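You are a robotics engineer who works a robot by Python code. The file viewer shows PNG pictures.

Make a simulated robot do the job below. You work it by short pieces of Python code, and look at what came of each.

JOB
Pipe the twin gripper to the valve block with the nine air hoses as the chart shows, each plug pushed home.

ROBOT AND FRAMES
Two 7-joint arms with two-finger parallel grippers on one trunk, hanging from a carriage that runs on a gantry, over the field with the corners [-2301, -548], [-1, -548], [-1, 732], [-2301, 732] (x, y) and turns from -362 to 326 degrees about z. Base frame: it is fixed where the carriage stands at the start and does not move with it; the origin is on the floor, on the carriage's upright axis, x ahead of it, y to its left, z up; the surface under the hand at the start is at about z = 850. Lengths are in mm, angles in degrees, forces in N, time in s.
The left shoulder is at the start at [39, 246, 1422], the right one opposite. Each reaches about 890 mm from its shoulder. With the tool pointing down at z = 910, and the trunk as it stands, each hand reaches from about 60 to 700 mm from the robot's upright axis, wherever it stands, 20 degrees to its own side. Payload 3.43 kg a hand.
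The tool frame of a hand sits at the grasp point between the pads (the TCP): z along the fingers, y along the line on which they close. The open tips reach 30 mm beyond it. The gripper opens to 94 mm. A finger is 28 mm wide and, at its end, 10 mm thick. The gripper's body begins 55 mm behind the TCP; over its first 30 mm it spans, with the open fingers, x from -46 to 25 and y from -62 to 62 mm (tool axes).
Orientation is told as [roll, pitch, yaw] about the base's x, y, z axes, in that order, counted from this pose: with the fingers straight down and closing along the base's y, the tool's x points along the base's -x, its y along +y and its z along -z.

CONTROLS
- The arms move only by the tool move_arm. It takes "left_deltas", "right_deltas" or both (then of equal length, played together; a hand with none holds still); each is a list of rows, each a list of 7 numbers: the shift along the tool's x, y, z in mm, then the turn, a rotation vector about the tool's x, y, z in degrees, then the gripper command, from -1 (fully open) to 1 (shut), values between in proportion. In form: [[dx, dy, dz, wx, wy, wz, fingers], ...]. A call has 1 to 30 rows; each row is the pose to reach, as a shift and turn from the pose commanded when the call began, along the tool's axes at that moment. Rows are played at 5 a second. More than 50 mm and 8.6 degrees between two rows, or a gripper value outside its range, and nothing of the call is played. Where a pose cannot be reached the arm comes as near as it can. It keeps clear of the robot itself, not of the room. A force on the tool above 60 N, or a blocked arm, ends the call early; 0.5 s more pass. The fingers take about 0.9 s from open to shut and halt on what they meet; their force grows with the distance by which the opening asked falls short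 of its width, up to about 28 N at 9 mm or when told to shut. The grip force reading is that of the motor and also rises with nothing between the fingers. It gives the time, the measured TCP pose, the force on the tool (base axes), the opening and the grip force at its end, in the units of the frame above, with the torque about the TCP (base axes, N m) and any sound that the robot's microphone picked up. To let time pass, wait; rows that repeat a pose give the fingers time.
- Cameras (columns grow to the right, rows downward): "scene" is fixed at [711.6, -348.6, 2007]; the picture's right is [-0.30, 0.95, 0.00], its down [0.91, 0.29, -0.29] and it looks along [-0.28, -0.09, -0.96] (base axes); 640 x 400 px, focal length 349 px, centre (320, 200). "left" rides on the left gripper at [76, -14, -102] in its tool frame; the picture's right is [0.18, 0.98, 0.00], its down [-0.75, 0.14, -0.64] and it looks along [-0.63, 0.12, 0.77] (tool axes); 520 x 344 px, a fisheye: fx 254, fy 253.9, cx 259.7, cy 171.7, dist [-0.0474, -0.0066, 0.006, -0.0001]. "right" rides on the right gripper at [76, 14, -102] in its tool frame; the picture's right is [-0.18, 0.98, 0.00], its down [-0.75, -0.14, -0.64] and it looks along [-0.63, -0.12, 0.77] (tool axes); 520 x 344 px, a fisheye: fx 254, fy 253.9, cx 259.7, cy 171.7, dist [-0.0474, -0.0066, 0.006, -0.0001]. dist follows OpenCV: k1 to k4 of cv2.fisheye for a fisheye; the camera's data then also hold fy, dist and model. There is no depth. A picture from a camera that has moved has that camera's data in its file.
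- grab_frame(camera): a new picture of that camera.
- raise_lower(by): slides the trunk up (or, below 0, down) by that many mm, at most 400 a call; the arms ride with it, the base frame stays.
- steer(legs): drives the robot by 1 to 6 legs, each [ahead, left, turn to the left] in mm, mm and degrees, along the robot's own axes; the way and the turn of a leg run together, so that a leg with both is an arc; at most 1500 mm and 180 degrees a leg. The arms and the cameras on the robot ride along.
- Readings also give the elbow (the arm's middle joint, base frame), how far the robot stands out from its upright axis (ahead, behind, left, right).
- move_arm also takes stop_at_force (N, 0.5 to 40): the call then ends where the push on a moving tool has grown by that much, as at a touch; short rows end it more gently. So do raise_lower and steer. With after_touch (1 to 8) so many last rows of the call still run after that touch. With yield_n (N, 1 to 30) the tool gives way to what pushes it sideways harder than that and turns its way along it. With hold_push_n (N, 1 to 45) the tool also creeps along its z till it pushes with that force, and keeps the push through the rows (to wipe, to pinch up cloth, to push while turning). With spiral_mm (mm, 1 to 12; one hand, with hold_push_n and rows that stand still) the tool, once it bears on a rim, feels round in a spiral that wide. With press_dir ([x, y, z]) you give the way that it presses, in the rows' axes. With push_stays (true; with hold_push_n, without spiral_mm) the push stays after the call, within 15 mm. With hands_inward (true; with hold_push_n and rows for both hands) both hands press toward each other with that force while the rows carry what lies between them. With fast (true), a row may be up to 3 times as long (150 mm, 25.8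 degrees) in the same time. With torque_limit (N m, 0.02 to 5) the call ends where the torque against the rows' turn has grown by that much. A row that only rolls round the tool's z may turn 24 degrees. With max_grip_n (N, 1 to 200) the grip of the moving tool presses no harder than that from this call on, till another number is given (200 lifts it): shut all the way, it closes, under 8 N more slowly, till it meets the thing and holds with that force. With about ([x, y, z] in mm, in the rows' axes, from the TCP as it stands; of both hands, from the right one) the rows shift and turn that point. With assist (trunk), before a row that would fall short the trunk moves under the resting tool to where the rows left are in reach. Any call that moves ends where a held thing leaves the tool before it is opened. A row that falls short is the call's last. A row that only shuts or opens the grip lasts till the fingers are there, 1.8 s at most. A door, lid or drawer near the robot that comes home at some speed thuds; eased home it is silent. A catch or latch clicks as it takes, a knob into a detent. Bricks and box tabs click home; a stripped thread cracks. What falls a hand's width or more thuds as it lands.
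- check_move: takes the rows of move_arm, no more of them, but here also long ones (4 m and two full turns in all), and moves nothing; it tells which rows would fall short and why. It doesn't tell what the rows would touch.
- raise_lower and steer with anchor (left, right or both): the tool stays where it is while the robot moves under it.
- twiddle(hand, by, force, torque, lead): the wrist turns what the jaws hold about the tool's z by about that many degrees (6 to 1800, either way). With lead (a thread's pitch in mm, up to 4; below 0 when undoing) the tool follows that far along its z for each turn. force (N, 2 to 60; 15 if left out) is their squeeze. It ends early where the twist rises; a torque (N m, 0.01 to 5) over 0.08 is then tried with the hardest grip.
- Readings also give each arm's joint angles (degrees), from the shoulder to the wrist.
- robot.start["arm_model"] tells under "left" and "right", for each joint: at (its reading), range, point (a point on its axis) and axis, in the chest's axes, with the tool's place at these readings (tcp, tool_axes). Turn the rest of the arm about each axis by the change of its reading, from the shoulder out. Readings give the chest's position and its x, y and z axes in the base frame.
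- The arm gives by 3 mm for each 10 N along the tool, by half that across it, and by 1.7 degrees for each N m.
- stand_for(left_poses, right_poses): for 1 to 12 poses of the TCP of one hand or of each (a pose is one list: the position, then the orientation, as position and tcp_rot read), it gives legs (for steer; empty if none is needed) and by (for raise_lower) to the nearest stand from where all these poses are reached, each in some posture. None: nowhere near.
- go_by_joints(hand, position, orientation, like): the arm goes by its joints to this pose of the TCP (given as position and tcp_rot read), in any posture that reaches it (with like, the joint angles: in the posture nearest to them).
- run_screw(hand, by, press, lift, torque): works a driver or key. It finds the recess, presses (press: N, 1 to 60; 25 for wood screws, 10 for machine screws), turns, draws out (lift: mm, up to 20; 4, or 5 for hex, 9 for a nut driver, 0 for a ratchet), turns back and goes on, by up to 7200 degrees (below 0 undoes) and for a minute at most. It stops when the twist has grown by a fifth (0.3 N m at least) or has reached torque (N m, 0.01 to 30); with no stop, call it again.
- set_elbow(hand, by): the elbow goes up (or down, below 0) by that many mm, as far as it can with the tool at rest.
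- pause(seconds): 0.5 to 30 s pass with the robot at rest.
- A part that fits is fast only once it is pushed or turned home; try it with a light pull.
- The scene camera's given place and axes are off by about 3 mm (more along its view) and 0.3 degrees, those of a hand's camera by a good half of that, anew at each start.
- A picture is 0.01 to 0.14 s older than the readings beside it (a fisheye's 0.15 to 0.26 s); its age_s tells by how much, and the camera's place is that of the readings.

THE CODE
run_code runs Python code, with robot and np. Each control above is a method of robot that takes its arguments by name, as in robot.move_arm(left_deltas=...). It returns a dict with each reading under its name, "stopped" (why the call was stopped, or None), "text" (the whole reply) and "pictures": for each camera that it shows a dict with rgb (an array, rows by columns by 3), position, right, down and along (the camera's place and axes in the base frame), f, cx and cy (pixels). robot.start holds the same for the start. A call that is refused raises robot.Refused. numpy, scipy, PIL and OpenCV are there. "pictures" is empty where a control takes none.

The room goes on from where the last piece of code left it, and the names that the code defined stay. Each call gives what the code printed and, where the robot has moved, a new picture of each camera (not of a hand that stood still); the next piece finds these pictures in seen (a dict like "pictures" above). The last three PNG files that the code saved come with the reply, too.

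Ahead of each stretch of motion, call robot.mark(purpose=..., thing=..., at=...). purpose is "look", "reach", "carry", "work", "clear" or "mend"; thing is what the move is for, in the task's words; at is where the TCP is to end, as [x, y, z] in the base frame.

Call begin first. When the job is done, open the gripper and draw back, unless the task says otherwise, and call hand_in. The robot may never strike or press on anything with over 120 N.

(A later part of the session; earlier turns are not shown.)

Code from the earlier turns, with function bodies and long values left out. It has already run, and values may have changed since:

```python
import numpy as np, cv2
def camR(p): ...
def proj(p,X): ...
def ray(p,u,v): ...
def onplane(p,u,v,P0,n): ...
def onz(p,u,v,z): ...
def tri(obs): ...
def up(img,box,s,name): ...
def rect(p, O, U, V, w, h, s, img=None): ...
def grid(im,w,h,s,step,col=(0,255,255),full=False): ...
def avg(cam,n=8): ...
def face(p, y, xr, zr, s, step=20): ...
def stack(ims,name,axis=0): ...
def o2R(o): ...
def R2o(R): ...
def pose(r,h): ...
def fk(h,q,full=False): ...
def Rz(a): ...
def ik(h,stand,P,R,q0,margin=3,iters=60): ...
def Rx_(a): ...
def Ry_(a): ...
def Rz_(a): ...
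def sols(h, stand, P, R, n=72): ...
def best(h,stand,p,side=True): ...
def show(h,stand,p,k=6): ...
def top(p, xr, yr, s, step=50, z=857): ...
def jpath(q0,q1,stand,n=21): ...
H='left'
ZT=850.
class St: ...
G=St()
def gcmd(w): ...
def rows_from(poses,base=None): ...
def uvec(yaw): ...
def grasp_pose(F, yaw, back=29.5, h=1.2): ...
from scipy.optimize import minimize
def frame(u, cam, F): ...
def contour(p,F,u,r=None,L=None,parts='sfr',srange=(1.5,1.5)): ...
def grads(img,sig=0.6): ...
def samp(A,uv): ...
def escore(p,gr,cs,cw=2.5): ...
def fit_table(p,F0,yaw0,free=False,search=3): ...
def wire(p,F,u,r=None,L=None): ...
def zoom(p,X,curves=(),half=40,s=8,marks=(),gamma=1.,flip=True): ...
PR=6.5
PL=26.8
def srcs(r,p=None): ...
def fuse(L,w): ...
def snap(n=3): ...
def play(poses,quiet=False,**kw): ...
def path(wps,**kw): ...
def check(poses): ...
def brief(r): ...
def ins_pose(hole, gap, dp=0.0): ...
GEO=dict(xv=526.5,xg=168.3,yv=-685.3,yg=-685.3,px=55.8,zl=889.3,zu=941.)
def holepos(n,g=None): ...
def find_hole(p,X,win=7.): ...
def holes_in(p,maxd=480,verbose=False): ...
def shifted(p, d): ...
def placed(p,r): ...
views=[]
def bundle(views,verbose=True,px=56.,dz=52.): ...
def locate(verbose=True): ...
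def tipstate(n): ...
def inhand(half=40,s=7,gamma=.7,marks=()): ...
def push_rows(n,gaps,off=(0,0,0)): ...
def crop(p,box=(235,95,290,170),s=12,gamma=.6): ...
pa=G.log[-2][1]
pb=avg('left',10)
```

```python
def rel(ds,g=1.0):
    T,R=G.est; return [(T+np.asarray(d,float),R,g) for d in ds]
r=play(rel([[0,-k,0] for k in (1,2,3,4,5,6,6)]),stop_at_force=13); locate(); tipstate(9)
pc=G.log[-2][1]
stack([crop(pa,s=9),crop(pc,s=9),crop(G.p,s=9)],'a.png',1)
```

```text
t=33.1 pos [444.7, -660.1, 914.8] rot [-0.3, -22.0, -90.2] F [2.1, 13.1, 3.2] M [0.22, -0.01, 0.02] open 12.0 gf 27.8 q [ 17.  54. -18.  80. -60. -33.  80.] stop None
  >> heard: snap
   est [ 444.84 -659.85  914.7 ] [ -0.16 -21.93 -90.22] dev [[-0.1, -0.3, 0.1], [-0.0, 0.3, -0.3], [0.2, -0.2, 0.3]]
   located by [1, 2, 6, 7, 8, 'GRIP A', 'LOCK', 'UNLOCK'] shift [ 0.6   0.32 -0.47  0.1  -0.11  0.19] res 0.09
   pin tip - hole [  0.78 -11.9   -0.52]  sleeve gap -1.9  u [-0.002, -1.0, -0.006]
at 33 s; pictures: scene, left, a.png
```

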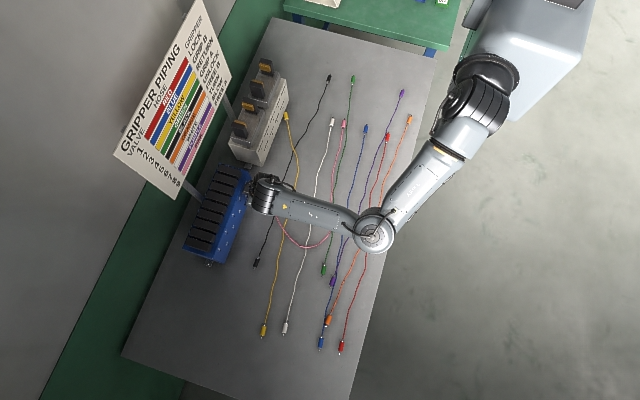

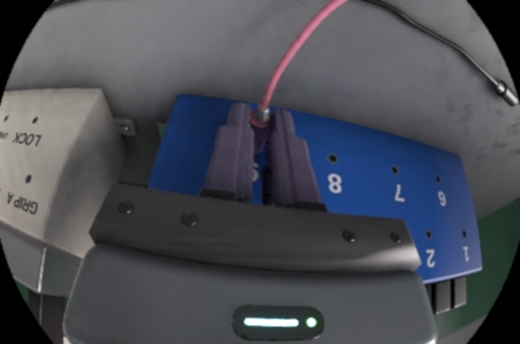

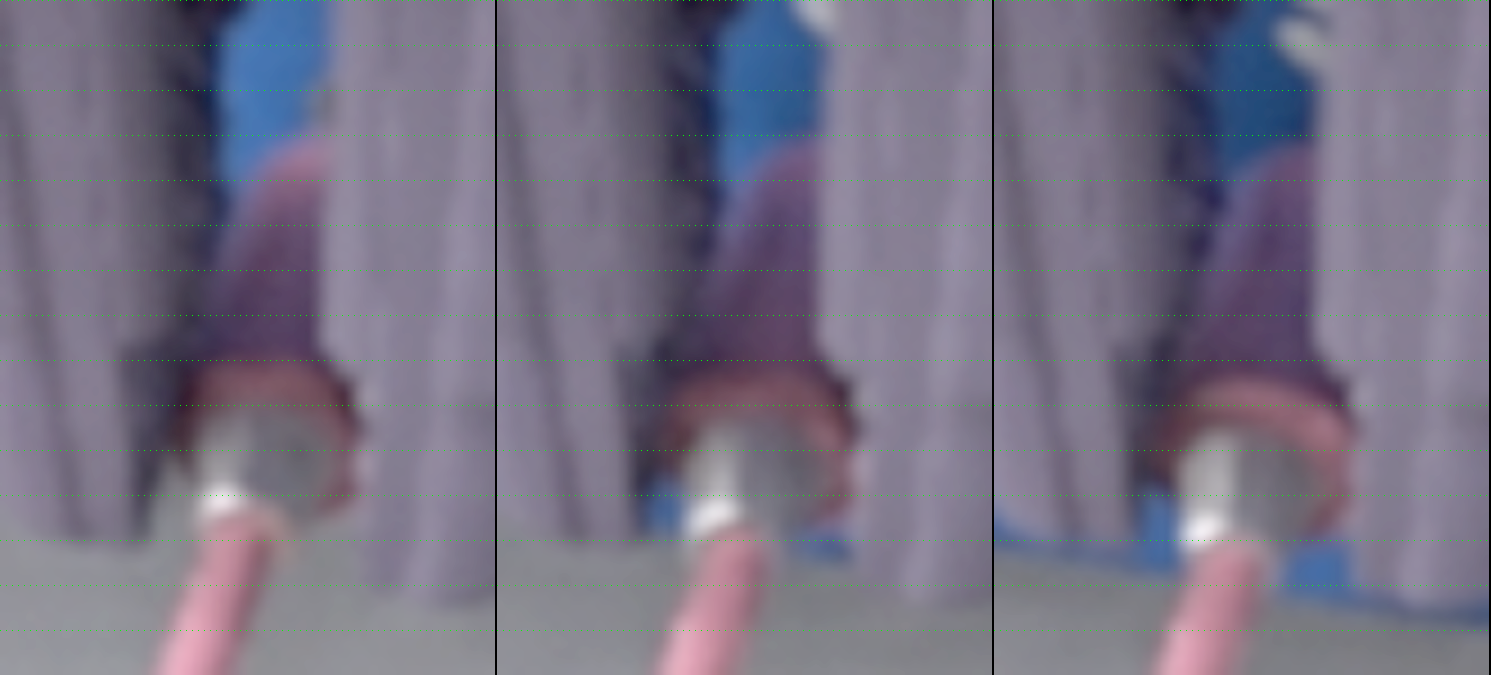

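```python
robot.mark(purpose='work',thing='light pull on the pink plug in valve port 9',at=(G.est[0]+[0,2,0]).tolist())
y0=G.est[0][1]
r=play(rel([[0,k,0] for k in (3,6,8,8.5,8.5,8.5)])); locate(); tipstate(9)
stack([crop(pa,s=9),crop(G.log[-2][1],s=9),crop(G.p,s=9)],'a.png',1)
```

```text
t=34.4 pos [444.5, -659.9, 915.3] rot [-0.1, -22.8, -90.0] F [3.7, -5.3, -6.3] M [0.09, -0.08, 0.12] open 12.0 gf 27.6 q [ 16.  54. -17.  81. -59. -33.  80.] stop None
  >> left_mean force: [3.73, -4.89, -6.19]
   est [ 444.34 -659.36  915.85] [ -0.12 -22.71 -89.89] dev [[0.2, -0.5, -0.5], [0.4, -0.1, -1.1], [-0.6, 0.5, 1.7]]
   located by [1, 2, 6, 7, 8, 'GRIP A', 'LOCK', 'UNLOCK'] shift [ 0.88 -0.12 -1.19  0.1  -0.08  0.11] res 0.08
   pin tip - hole [  0.75 -12.22   0.43]  sleeve gap -2.2  u [0.003, -1.0, 0.008]
at 34 s; pictures: scene, a.png
```

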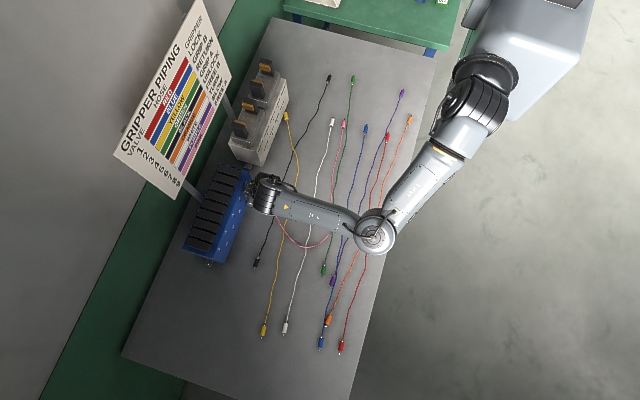

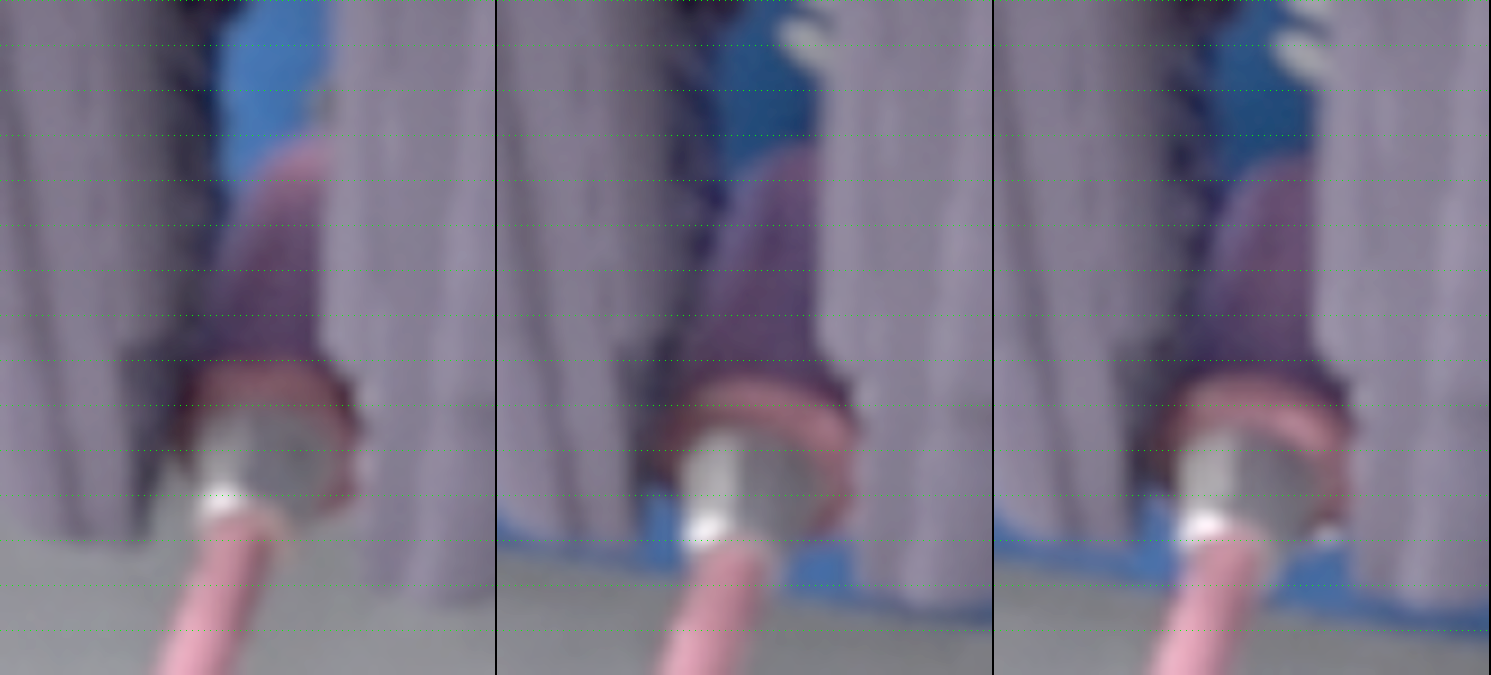

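```python
Fb,ywb,_,_,sc=fit_table(G.loc,(648,-585),-2); print(Fb,ywb)
stack([zoom(G.loc,Fb-13*uvec(ywb),wire(G.loc,Fb,uvec(ywb)),half=25,s=8,gamma=.6)],'b.png')
src11=r'''
def release(what):
    T,R=G.est
    robot.mark(purpose='clear',thing=what,at=(T+[0,14,40]).tolist())
    play([(T+[0,-1,-0.5],R,gcmd(28))],quiet=True)
def hover_path(F,yaw,vias=(),w=30,lift=True,d=45):
    Pg,o=grasp_pose(F,yaw,back=30.,h=0); Ph=Pg-o2R(o)[:,2]*d; T,R=G.est; o0=R2o(R)
    wps=([(T+[0,14,40],o0)] if lift else [])+list(vias)+[(Ph,o)]
    return path(wps,g=gcmd(w)),Pg
def go(ps,**kw):
    c=robot.check_move(**{H+'_deltas':rows_from(ps,G.est)})
    if 'every row' not in c['text']: print('CHECK',c['text']); raise RuntimeError('not in reach')
    return play(ps,**kw)
def see_plug(F0,yaw0,name='a.png',search=3,extra=()):
    p=G.p; F,yw,_,_,sc=fit_table(p,F0,yaw0,search=search); print('plug',F,round(yw,1),'score',round(sc)); G.F,G.yw=F,yw
    stack([zoom(p,F-13*uvec(yw),wire(p,F,uvec(yw)),half=55,s=6,gamma=.7)]+list(extra),name,1); return F,yw
'''
open('lib.py','a').write(src11); exec(src11)
G.done.add(9); release('pink plug in valve port 9')
ps,Pg=hover_path(Fb,-2,vias=[([530,-595,985],[0,-22,-50])])
robot.mark(purpose='reach',thing='black hose, far plug',at=Pg.tolist())
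r=go(ps); see_plug(Fb,-2)
S=avg('scene',3); top(S,(-200,900),(-760,-190),1.4).save('c.png')
```

```text
[ 647.58 -582.25  856.5 ] -5.458869344125877
t=38.7 pos [603.3, -580.8, 923.2] rot [0.0, -21.7, -2.2] F [0.3, -0.4, -0.3] M [0.01, 0.01, 0.01] open 30.4 gf 0.0 q [ 20.  55. -11.  65. -78. -55. 160.] stop None
   est [ 603.69 -580.4   923.49] [  0.06 -21.68  -2.14] dev [[-0.4, -0.4, -0.3], [0.1, 0.3, -0.2], [0.1, -0.0, 0.5]]
plug [ 648.34 -579.22  856.5 ] -1.7 score 185
at 39 s; pictures: scene, left, b.png, a.png, c.png
```

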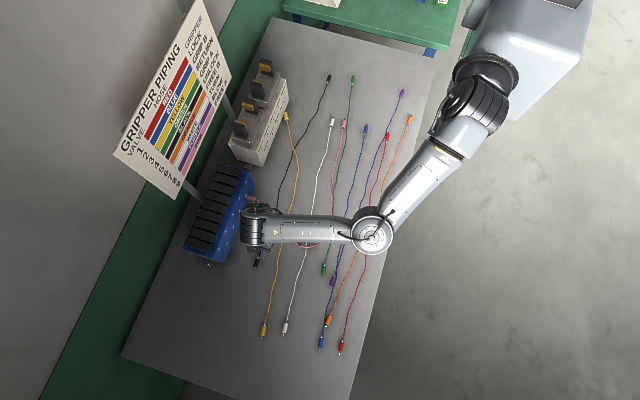

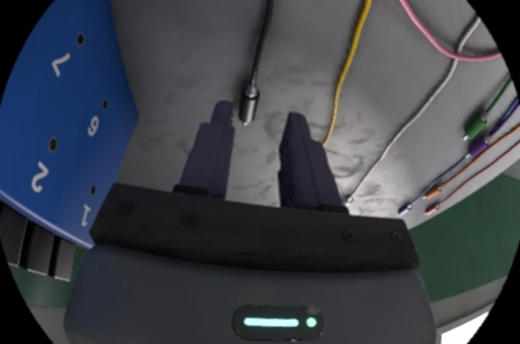

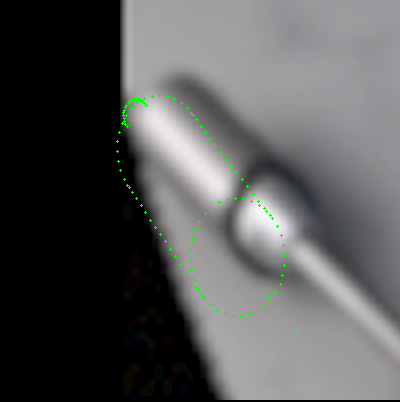

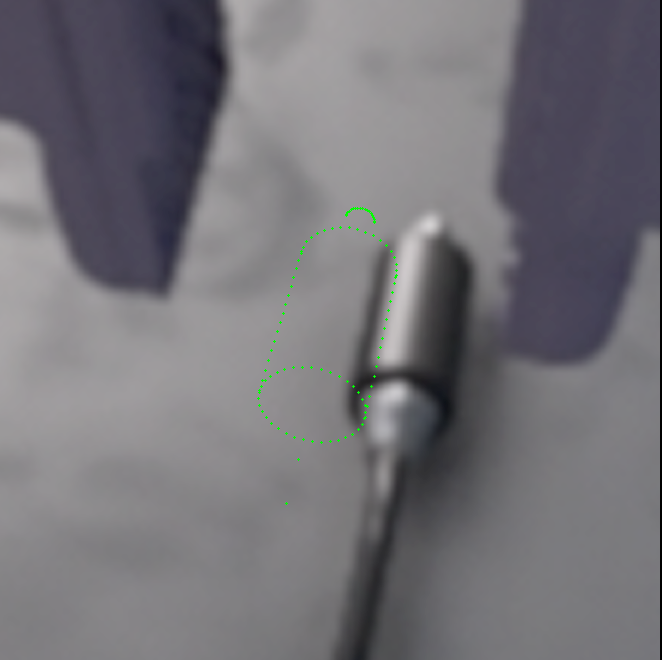

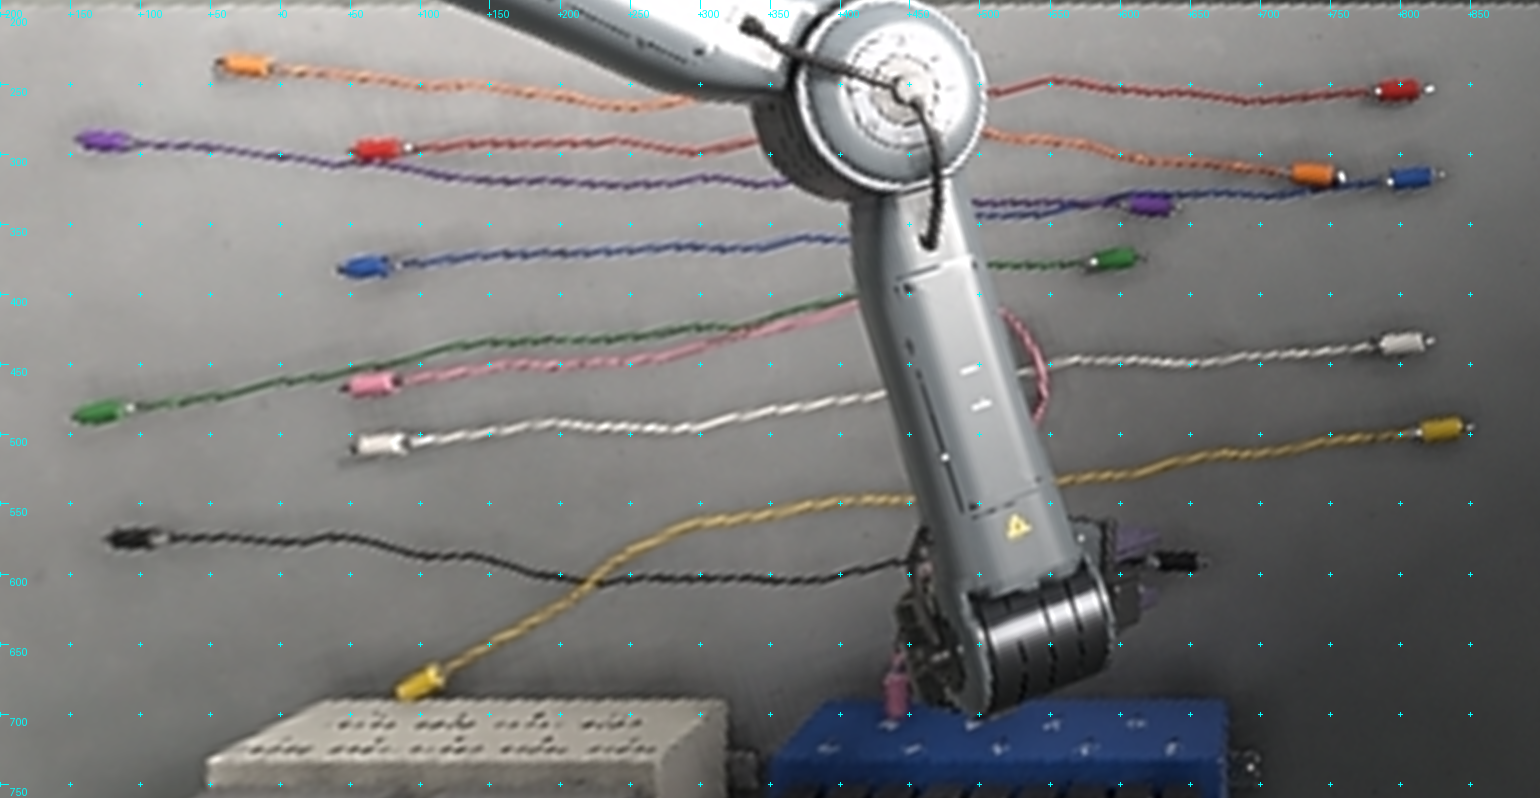

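```python
src12=r'''
def escore(p,gr,cs,cw=2.5):
    s=0
    for c in cs:
        uv=proj(p,c); t=np.gradient(uv,axis=0); ln=np.linalg.norm(t,axis=1,keepdims=True); t=t/np.maximum(ln,1e-6)
        g=samp(gr[0],uv)*(-t[:,1:2])+samp(gr[1],uv)*t[:,0:1]
        m=g.mean(1,keepdims=True); e=np.sqrt(m[:,0]**2+cw**2*((g-m)**2).mean(1))
        s+=np.sqrt(np.minimum(e,25)+0.5).sum()
    return s
def descend(F,yw,back=30.,lat=1.2):
    Pg,o=grasp_pose(F,yw,back=back,h=0); Pg=Pg+lat*uvec(yw-90)*0; R=o2R(o)
    Pg=Pg-R[:,1]*(-lat)
    ps=path([(Pg+[0,0,9]-2*uvec(yw),o),(Pg+[0,0,3.5],o)],v=18)
    play(ps,quiet=True)
    # second look from just above, then feel the table
    F2,yw2,_,_,sc=fit_table(G.p,F,yw,search=1)
    if np.linalg.norm(F2-F)<3 and abs(yw2-yw)<3: F=(F+2*F2)/3
    Pg,o=grasp_pose(F,yw,back=back,h=0); Pg=Pg+R[:,1]*lat; z=G.est[0][2]
    r=play([(np.r_[Pg[:2],z-1.3*k],R,G.g) for k in range(1,9)],stop_at_force=2.5,quiet=True)
    print('touch z %.1f (nominal %.1f)'%(G.est[0][2],Pg[2]),r[H+'_contact_force'],bool(r['stopped']))
    # the tips are on the table: set the height by that
    T,Rr=G.est; dz=ZT+0.4-(T+Rr@[14,0,30])[2]; p=shifted(G.p,np.r_[0,0,dz,0,0,0])
    F,yw3,_,_,sc=fit_table(p,F,yw,search=1); T,Rr=p['tool']
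    Ft=(F-T)@Rr; ut=uvec(yw3)@Rr
    print('in tool',Ft,'yaw diff %.1f'%(yw3-R2o(Rr)[2]),'back %.1f'%((F-(T+Rr@[14,0,30]))@uvec(yw3)),'dz %.1f'%dz)
    G.pre=zoom(p,F-13*uvec(yw3),wire(p,F,uvec(yw3)),half=40,s=6,gamma=.7)
    G.Ft=np.array([Ft[0],YT,Ft[2]]); ut[1]=0; G.ut=ut/np.linalg.norm(ut)
    return r
YT=-1.4
def shut():
    T,R=G.est; r=play([(T+[0,0,0.3],R,1.0)],quiet=True); print('shut: opening',r[H+'_opening'],'force',r[H+'_gripper_force'],r[H+'_contact_force']); G.pick=G.p; G.post=inhand(s=6); return r
'''
open('lib.py','a').write(src12); exec(src12)
see_plug((647,-590),-2,search=2)
```

```text
plug [ 648.1  -589.33  856.5 ] -0.6 score 227
at 39 s; pictures: a.png
```

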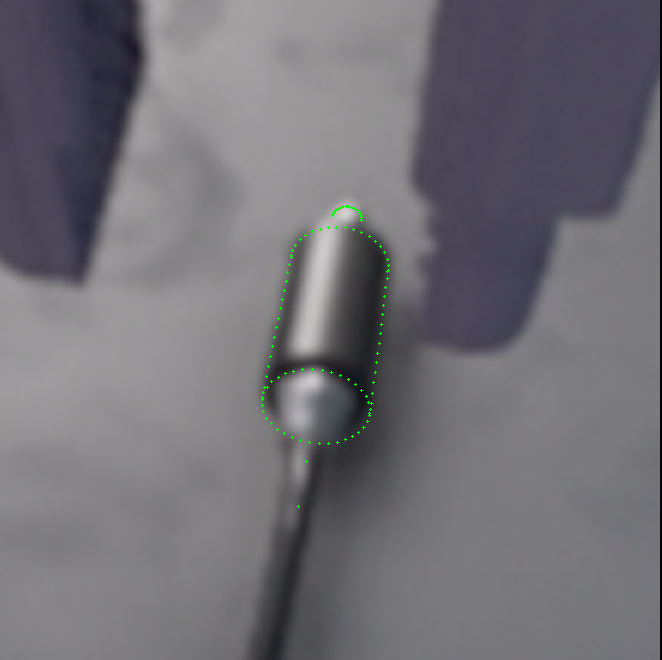

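```python
robot.mark(purpose='reach',thing='black hose, far plug',at=grasp_pose(G.F,G.yw)[0].tolist())
descend(G.F,G.yw); shut(); brief(G.r)
stack([G.pre,G.post],'a.png',1)
```

```text
touch z 883.2 (nominal 883.1) [-0.2, -0.3, -0.6] True
in tool [-17.88  -0.49  36.36] yaw diff 0.5 back 31.9 dz 0.3
shut: opening 12.9 force 28.0 [-0.3, -0.2, 0.9]
t=42.5 pos [620.7, -588.3, 882.9] rot [0.1, -22.2, -0.5] F [-0.3, -0.2, 0.9] M [0.05, -0.03, -0.02] open 12.9 gf 28.0 q [ 22.  53. -15.  56. -65. -54. 150.] stop None
at 43 s; pictures: scene, left, a.png
```

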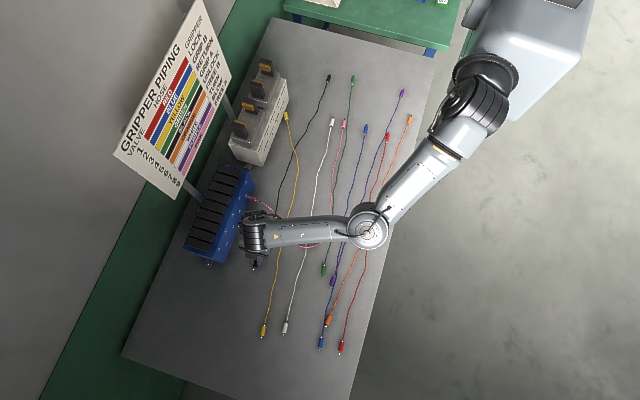

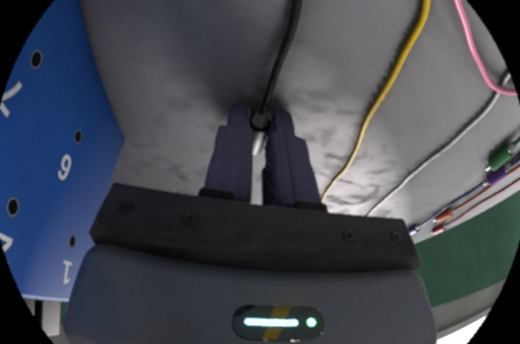

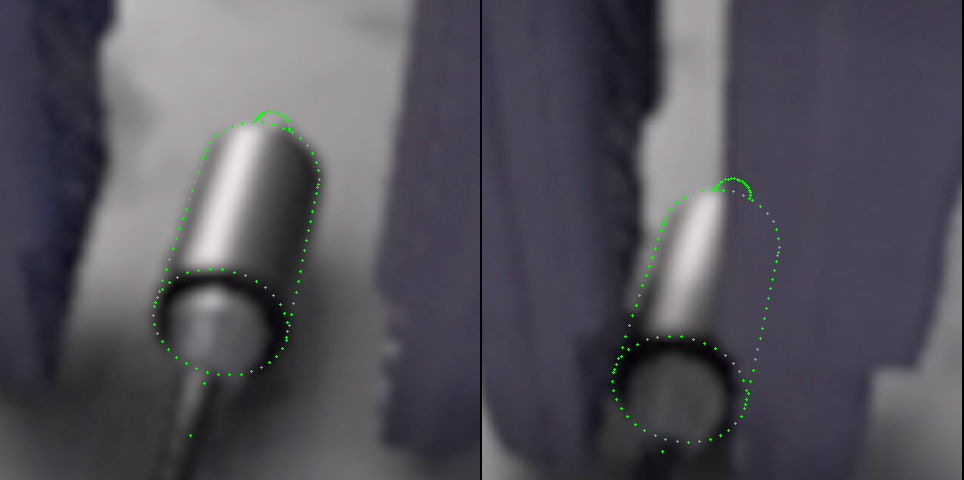

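```python
src13=r'''
DZ=0.3
def carry(n,what,vias,gap=15.,lift=35):
    P,o=ins_pose(holepos(n)+[0,0,DZ],gap); T,R=G.est; o0=R2o(R)
    robot.mark(purpose='carry',thing=what,at=P.tolist())
    ps=path([(T+[0,0,lift],o0)]+list(vias)+[(P+[0,28,1],o)],v=38)
    ps=ps[:-1]+[(P+[0,d,0],o2R(o),1.0) for d in (26,15,6,0)]
    go(ps); locate(); tipstate(n); views.append((G.raw,G.hs))
    stack([G.pre,G.post,inhand(s=6,marks=[holepos(n)])],'a.png',1)
'''
open('lib.py','a').write(src13); exec(src13)
carry(5,'black hose plug to valve port 5',[([530,-555,985],[0,-22,-45])])
```

```text
t=46.5 pos [416.9, -640.5, 968.0] rot [-0.2, -22.1, -89.7] F [0.1, 0.6, -0.8] M [-0.01, 0.0, 0.01] open 12.8 gf 28.0 q [ 17.  60. -18.  93. -67. -33.  95.] stop None
   est [ 417.25 -641.26  967.66] [ -0.22 -22.12 -89.65] dev [[-0.3, 0.8, 0.3], [-0.6, -0.1, -0.8], [1.0, -0.5, 0.7]]
   located by [1, 2, 3, 4, 6, 7, 8, 'GRIP A', 'FREE A', 'GRIP B', 'LOCK', 'UNLOCK', 'TURN'] shift [-0.22  1.79 -0.9   0.12 -0.05  0.15] res 0.08
   pin tip - hole [0.17 6.79 0.17]  sleeve gap 16.8  u [0.007, -1.0, -0.002]
at 46 s; pictures: scene, left, a.png
```

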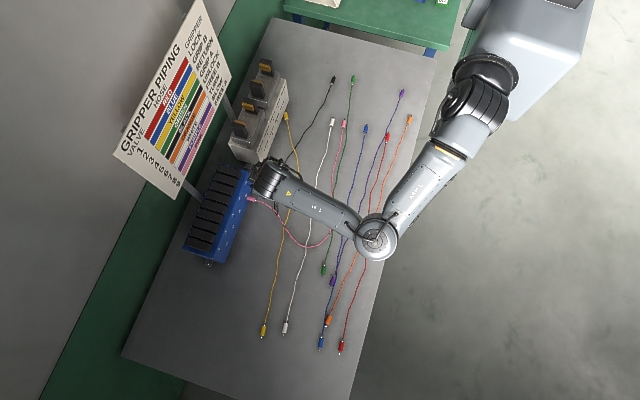

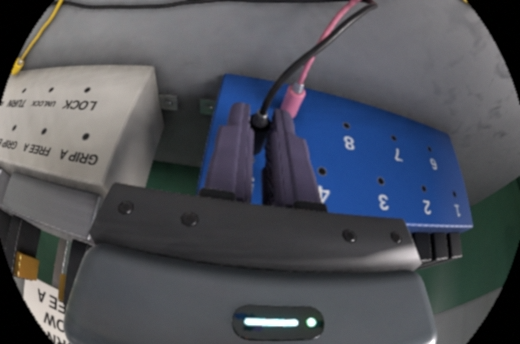

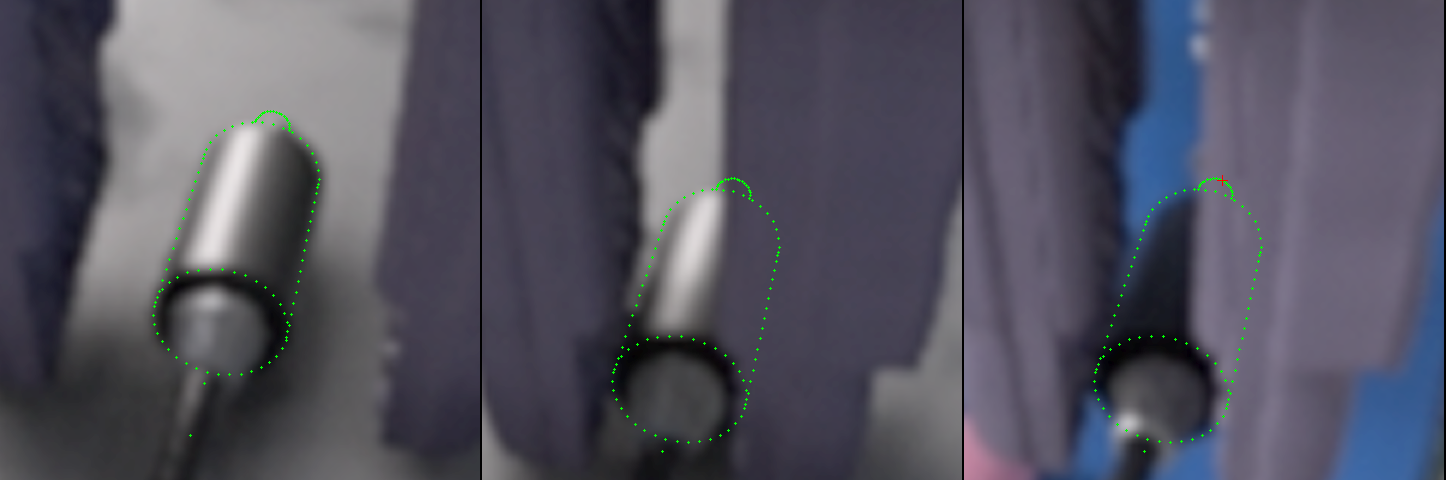

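```python
src14=r'''
def insert(n,what,deep=-8.5):
    h=holepos(n); P0,o=ins_pose(h+[0,0,DZ],0); R=o2R(o)
    robot.mark(purpose='work',thing='push home: '+what,at=P0.tolist())
    g0=(G.est[0]-P0)[1]
    gaps=[g for g in (14,12,10,8,6,4.5) if g<g0-0.5]
    r=play([(P0+[0,g,0],R,1.) for g in gaps],quiet=True); locate(False); e=tipstate(n); print('   entry F',r[H+'_contact_force'],r['stopped'])
    G.entry=inhand(s=6,marks=[h])
    if e[1]>-1.8 or r['stopped']: print('NOT ENTERED'); stack([G.post,G.entry],'a.png',1); return False
    # from here on rows are steps from the commanded pose
    T,R=G.est; tot=4.5-deep; ks=np.linspace(0,1,7)[1:].tolist()+[1]
    r=play([(T+[0,-tot*k,1.5*min(1,1.5*k)],R,1.) for k in ks],quiet=True,stop_at_force=24); locate(False); e=tipstate(n)
    G.snap='snap' in r['text']; print('   home F',r[H+'_contact_force'],'snap',G.snap,r['stopped'],[l for l in r['text'].split('\n') if 'heard' in l])
    G.home=inhand(s=6,marks=[h]); stack([G.post,G.entry,G.home],'a.png',1)
    return G.snap
def pull(n,what):
    Fy=G.r[H+'_contact_force'][1]; T,R=G.est; d=0.47*(max(Fy,0)+4.5); y0=T[1]
    robot.mark(purpose='work',thing='light pull: '+what,at=(T+[0,1,0]).tolist())
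    r=play([(T+[0,d*k,-2.2*k],R,1.) for k in (.45,.85,1,1,1)],quiet=True); locate(False); e=tipstate(n)
    Fm=r.get(H+'_mean force',r[H+'_contact_force']); ok=Fm[1]<-2 and G.est[0][1]-y0<2.5
    print('   pull F',Fm,'moved %.1f'%(G.est[0][1]-y0),'HOLDS' if ok else 'CHECK',[l for l in r['text'].split('\n') if 'heard' in l])
    if ok: G.done.add(n)
    return ok
'''
open('lib.py','a').write(src14); exec(src14)
w='black plug in valve port 5'
if insert(5,w): pull(5,w)
```

```text
pin tip - hole [ 0.33 -2.31  0.4 ]  sleeve gap 7.7  u [-0.003, -1.0, -0.004]
   entry F [-0.3, 5.1, 3.2] None
   pin tip - hole [ 0.28 -8.94  0.02]  sleeve gap 1.1  u [-0.007, -1.0, -0.017]
   home F [-1.5, 21.1, 6.6] snap True None ['heard: snap']
   pin tip - hole [ 0.28 -8.81 -0.09]  sleeve gap 1.2  u [-0.003, -1.0, 0.005]
   pull F [0.25, -2.49, -1.68] moved 0.7 HOLDS []
at 51 s; pictures: scene, left, a.png
```

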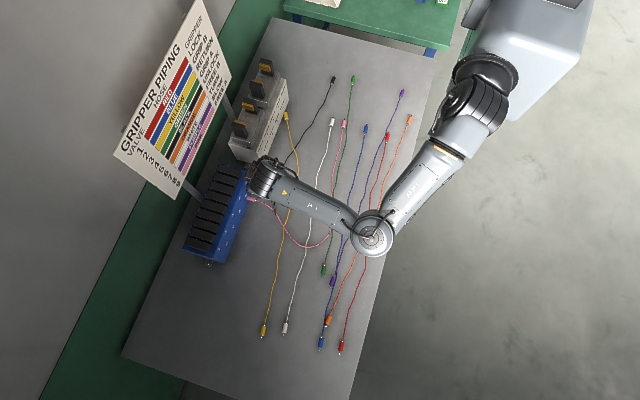

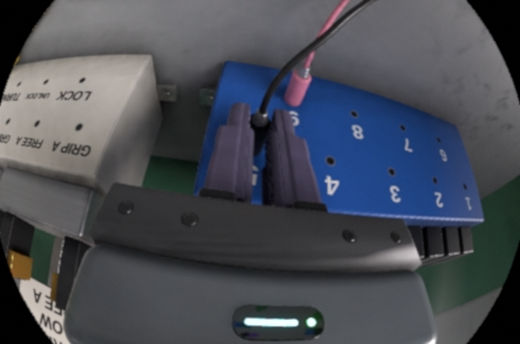

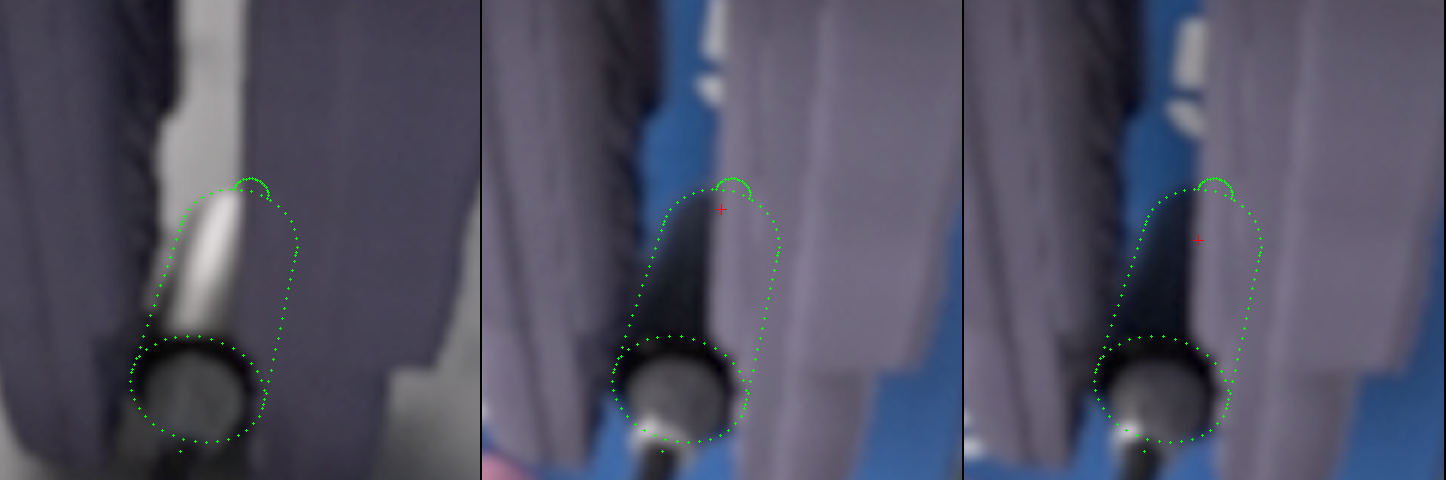

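```python
release('black plug in valve port 5')
ps,Pg=hover_path((634,-334),-3,vias=[([500,-480,1020],[0,-22,-55])],w=28)
robot.mark(purpose='reach',thing='purple hose, far plug',at=Pg.tolist())
r=go(ps); see_plug((634,-334),-3,search=5)
top(G.p,(540,780),(-400,-280),6,10,z=853).save('b.png')
```

```text
t=55.9 pos [588.9, -332.6, 926.2] rot [0.3, -21.9, -3.1] F [0.0, 0.3, -0.3] M [0.04, -0.01, 0.0] open 27.3 gf 0.1 q [ 119.  123. -141.  112.  -69.  -45.  173.] stop None
   est [ 588.78 -332.62  926.27] [  0.35 -21.81  -3.12] dev [[0.1, 0.0, -0.1], [-0.0, 0.7, -0.9], [-0.1, -0.9, 1.2]]
plug [ 628.79 -338.36  856.5 ] -1.5 score 249
at 56 s; pictures: scene, left, a.png, b.png
```

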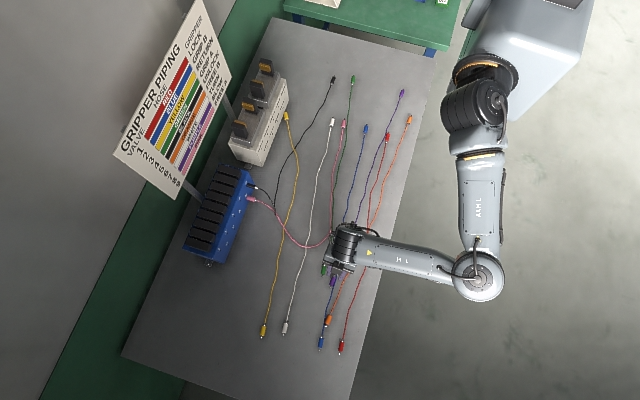

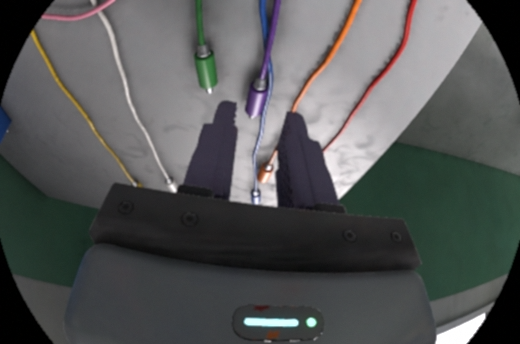

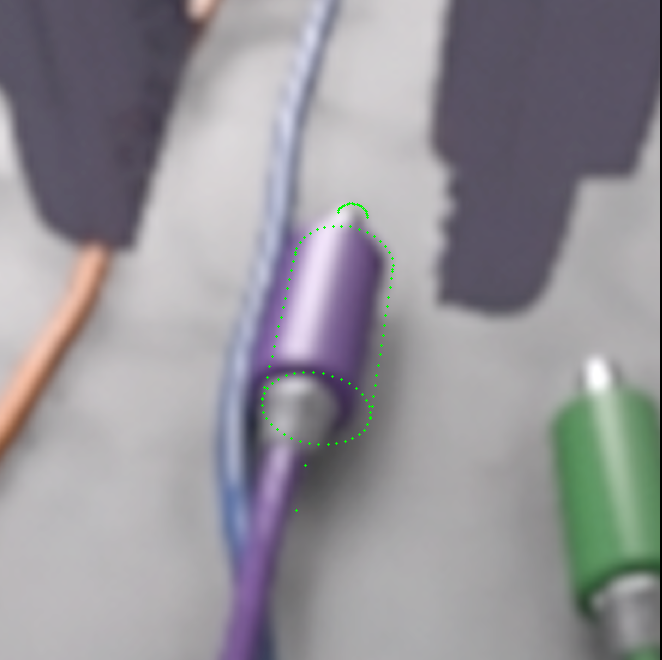

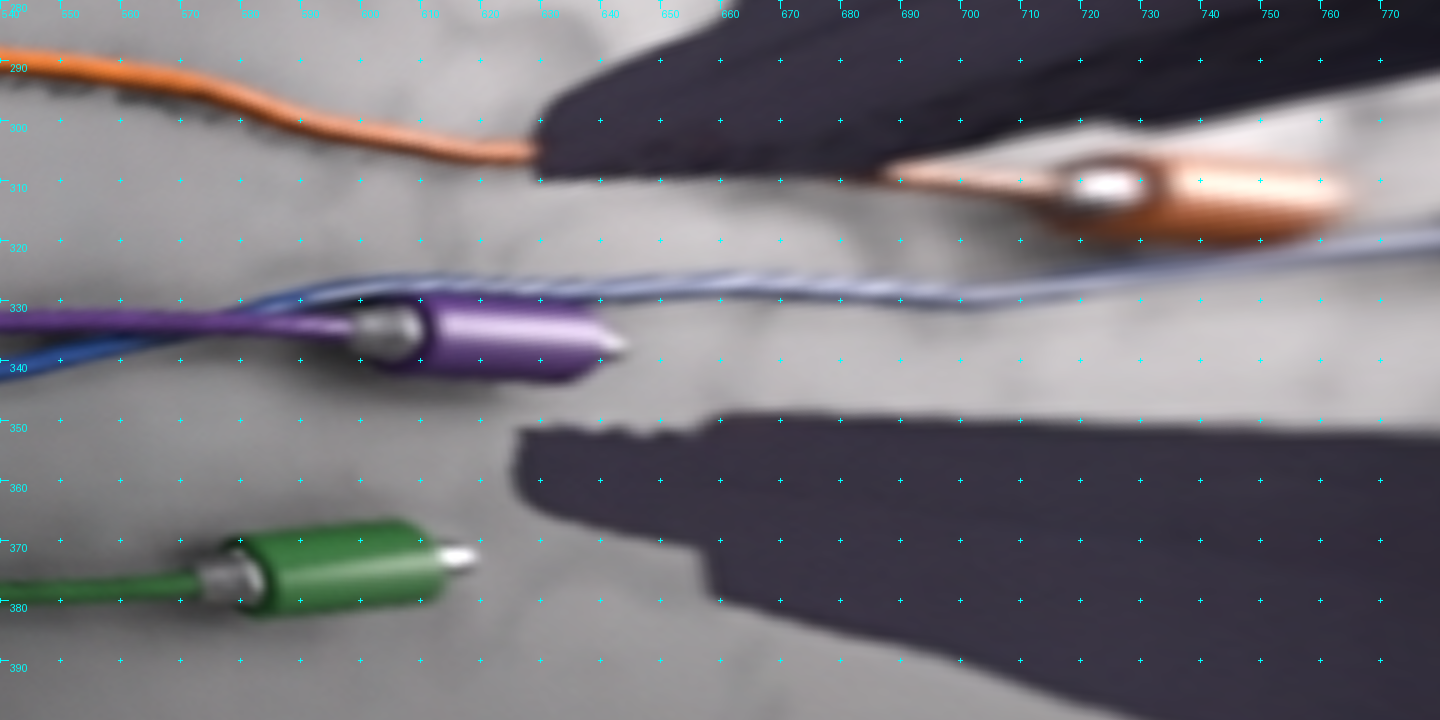

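```python
see_plug((632.5,-336.3),-3,search=1)
Pg,o=grasp_pose(G.F,G.yw,back=26,h=4.2)
ps=path([(Pg+[0,0,9],o),(Pg,o),(Pg+[4,-13,1],o),(Pg+[0,-13,-4],o)],v=18); check(ps)
print(G.r['left_elbow'],G.r['chest position'])
stand=(-3.5,-100.5,-95.3,G.r['chest position'][2])
show('left',stand,list(Pg)+list(o),12)
```

```text
plug [ 630.05 -336.55  856.5 ] -2.0 score 246
check: every row is in reach
[544.6, -56.9, 1266.7] [-3.5, -100.0, 1370.1]
[np.float64(605.8104387613519), np.float64(-335.7045065256598), np.float64(887.2600079448264), 0, -22.0, np.float64(-1.9898676916458768)] 88
    [  11.   97.  -71.  107.  -35.  -29. -168.] 4 [ 576. -202. 1387.]
    [ -59.  119.  -26.  108.  -13.  -23. -148.] 7 [ 526. -335. 1424.]
    [  78.   12.  129.  107.   35.  -29. -104.] 18 [ 304. -485. 1281.]
    [ 44.  -5.  97. 104.  60. -46. -76.] 18 [ 216. -395. 1122.]
    [ 11.  -4.  64. 102.  73. -67. -48.] 11 [ 232. -243. 1039.]
    [ -6.   0.  50. 104.  63. -78. -20.] 21 [ 264. -152. 1031.]
    [-14.   1.  48. 107.  39. -81.   8.] 24 [ 271. -107. 1036.]
    [-18.   1.  52. 109.   9. -82.  36.] 24 [ 275.  -83. 1041.]
    [-19.   3.  56. 108. -22. -82.  64.] 26 [ 289.  -73. 1046.]
    [-21.   8.  58. 106. -51. -80.  92.] 31 [ 321.  -69. 1054.]
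    [-26.  18.  54. 103. -70. -75. 120.] 14 [ 376.  -56. 1078.]
    [ 142.  146. -138.  103.  -71.  -62.  144.] 1 [ 458.  -35. 1144.]
    [-51.  51.  34. 104. -63. -49. 160.] 12 [ 523.  -49. 1225.]
at 56 s; pictures: scene, a.png
```

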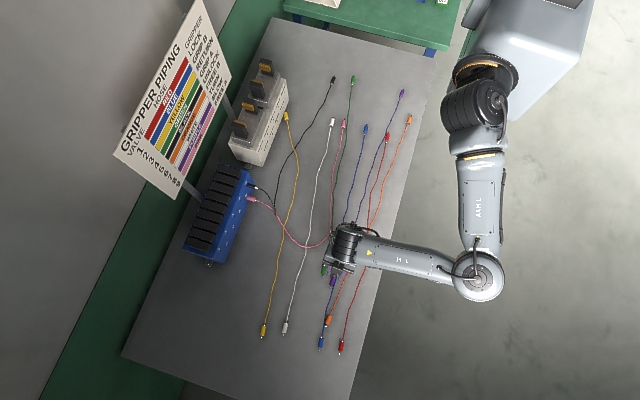

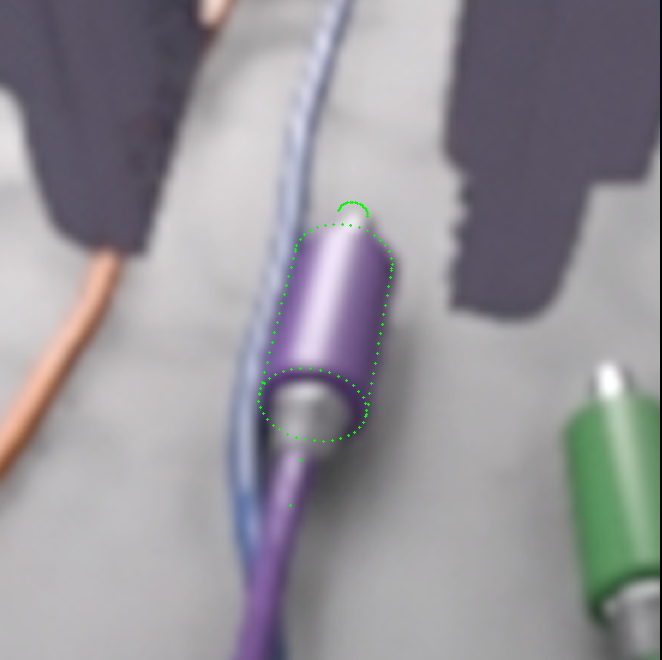

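```python
Pg,o=grasp_pose(G.F+[0.7,0,0],-2.5,back=20,h=4.3); R=o2R(o); Pg=Pg+1.2*R[:,1]
robot.mark(purpose='reach',thing='purple hose, far plug',at=Pg.tolist())
play(path([(Pg+[-3,0,12],o),(Pg,o)],v=18,g=gcmd(24)))
T,Rr=G.est; print('corner z',(T+Rr@[14,0,30])[2]); F,yw=see_plug(G.F,-2.5,search=1); print((F-T)@Rr)
```

```text
t=57.4 pos [613.7, -333.0, 887.0] rot [-0.2, -22.2, -2.3] F [0.7, -0.4, -0.7] M [0.01, -0.01, 0.03] open 23.6 gf 0.0 q [ 126.  128. -146.  103.  -60.  -47.  159.] stop None
   est [ 614.31 -333.61  887.42] [ -0.29 -22.15  -2.31] dev [[-0.6, 0.6, -0.4], [0.3, 0.9, -0.2], [0.1, -1.5, 0.6]]
corner z 854.3538240076977
plug [ 629.54 -337.35  856.5 ] 0.4 score 227
[-2.57 -2.95 34.44]
at 57 s; pictures: scene, left, a.png
```

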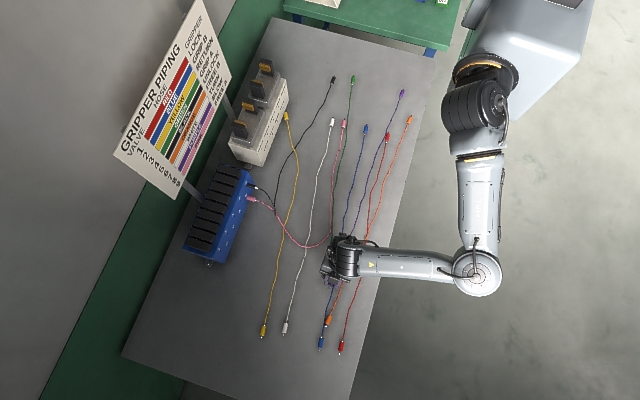

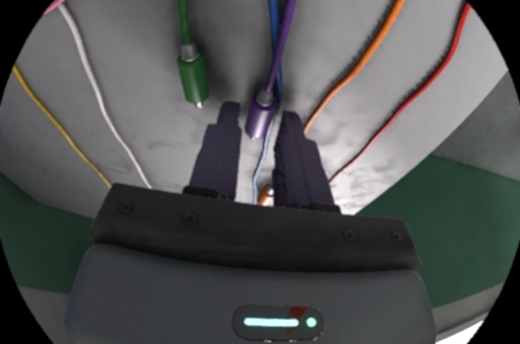

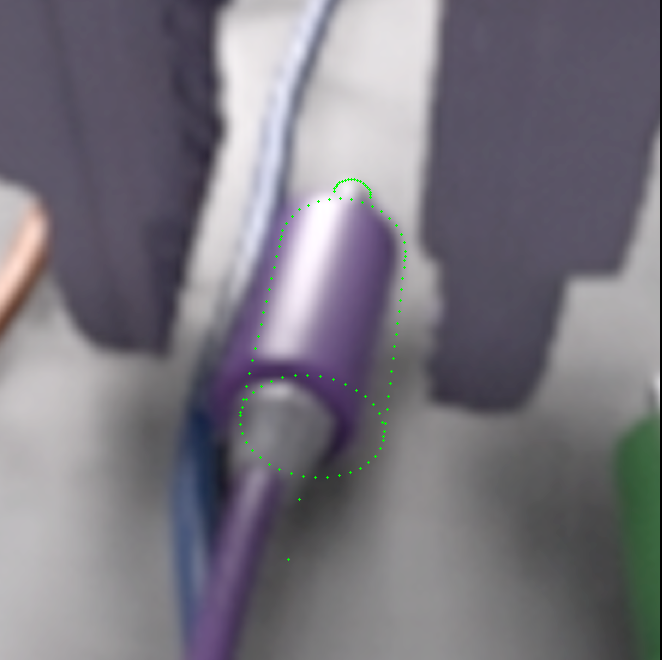

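```python
src15=r'''
COL=dict(red=(190,30,35),blue=(35,75,165),yellow=(200,165,30),green=(45,125,55),orange=(225,115,40),purple=(110,55,160),pink=(215,120,150))
def likeness(img,col):
    f=np.asarray(img,float); m=f.mean(2)
    if col=='black': return -60*np.log(m+10)
    if col=='white': return 90*np.log(m+10)
    d=np.array(COL[col],float); d-=d.mean(); d/=np.linalg.norm(d)
    c=f-m[...,None]; a=c@d; b=np.sqrt(np.maximum((c**2).sum(2)-a*a,0))
    return 100*(a-0.7*b)/(m+40)
def outline(p,F,u):
    cam=np.asarray(p['position'],float); u,a,b,D=frame(u,cam,F); r=PR; cs=r/D; sn=np.sqrt(1-cs*cs); out=[]
    t=np.linspace(-PL+1,-1,16)[:,None]; back=(cam-(F-PL*u))@u<0; front=(cam-F)@u>0
    for sg in (1,-1):
        out.append((F+t*u+r*(cs*b+sg*sn*a),1))
        ph=np.radians(np.linspace(25,80,8))[:,None]
        out.append((F+r*((-1 if front else 1)*np.cos(ph)*b+sg*np.sin(ph)*a),1))
        ph=np.radians(np.linspace(50,85,4))[:,None]
        out.append((F-PL*u+r*((-1 if back else 1)*np.cos(ph)*b+sg*np.sin(ph)*a),1))
    if back:
        ph=np.radians(np.linspace(-60,60,9))[:,None]; out.append((F-PL*u+r*(np.cos(ph)*b+np.sin(ph)*a),0))
    return out
def fit_table(p,F0,yaw0,search=3,col=None):
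    col=col or G.col
    Lk=likeness(p['rgb'],col); Y=np.log(np.asarray(p['rgb'],float).mean(2)+10)*40
    gr=grads(np.stack([Lk,Y,Y],-1))
    def un(x):
        u0=uvec(yaw0); n0=uvec(yaw0+90); yw=yaw0+2*x[2]; mid=np.array([F0[0],F0[1],ZT+PR])-u0*PL/2+x[0]*u0+x[1]*n0
        return mid+uvec(yw)*PL/2,yw
    def f(x):
        F,yw=un(x); u=uvec(yw); c0=proj(p,F-PL/2*u); s=0
        for c,signed in outline(p,F,u):
            uv=proj(p,c); t=np.gradient(uv,axis=0); t/=np.maximum(np.linalg.norm(t,axis=1,keepdims=True),1e-6); nr=np.c_[-t[:,1],t[:,0]]
            nr*=np.sign(((c0-uv)*nr).sum(1))[:,None]
            g=samp(gr[0],uv)*nr[:,:1]+samp(gr[1],uv)*nr[:,1:]
            e=g[:,0] if signed else 0.5*np.abs(g[:,1])
            s+=(e/np.sqrt(np.abs(e)+2)).sum()
        return -s
    best=None; st=max(1.,search/4)
    cand=sorted([(f(np.r_[a,b,c]),a,b,c) for a in np.arange(-search,search+.1,st) for b in np.arange(-search,search+.1,st) for c in ((-2,0,2) if search<5 else (-5,-2.5,0,2.5,5))])[:2]
    for _,a,b,c in cand:
        x0=np.r_[a,b,c].astype(float)
        o=minimize(f,x0,method='Nelder-Mead',options=dict(initial_simplex=np.vstack([x0,x0+0.7*np.eye(3)]),xatol=.02,fatol=.01))
        if best is None or o.fun<best.fun: best=o
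    return un(best.x)+(PR,PL,-best.fun)
'''
open('lib.py','a').write(src15); exec(src15); G.col='purple'
F,yw=see_plug(G.F,-2.5,search=2,name='b.png'); T,Rr=G.est; print((F-T)@Rr)
d=np.array([14,-349.8-F[1],0])
robot.mark(purpose='work',thing='slide the purple plug clear of the blue hose',at=(T+d).tolist())
play([(T,Rr,gcmd(9))],quiet=True); print(G.r['left_opening'],G.r['left_gripper_force'])
play([(T+d*k+[0,0,z],Rr,gcmd(9)) for k,z in((.2,1),(.6,1.5),(.9,.6),(1,0))],quiet=True)
play([(G.est[0],G.est[1],gcmd(17.5))])
F,yw=see_plug(F+d,-2.5,search=2); T,Rr=G.est; print((F-T)@Rr)
top(G.p,(570,700),(-390,-300),8,10,z=853).save('c.png')
```

```text
plug [ 630.43 -336.08  856.5 ] -2.6 score 119
[-3.35 -1.65 34.75]
13.2 10.7
t=60.4 pos [627.7, -346.9, 889.0] rot [-0.2, -22.2, -2.3] F [-0.1, 0.2, -0.3] M [0.01, 0.01, -0.02] open 17.0 gf 0.0 q [ 134.  132. -144.   99.  -64.  -50.  153.] stop None
  >> left_mean force: [-0.27, 0.19, -0.18]
   est [ 627.78 -347.48  888.77] [ -0.28 -22.14  -2.35] dev [[-0.1, 0.6, 0.2], [0.0, 0.2, -1.0], [0.1, -0.6, 1.0]]
plug [ 643.28 -350.26  856.5 ] -4.8 score 100
[-2.29 -1.96 35.78]
at 60 s; pictures: scene, left, b.png, a.png, c.png
```

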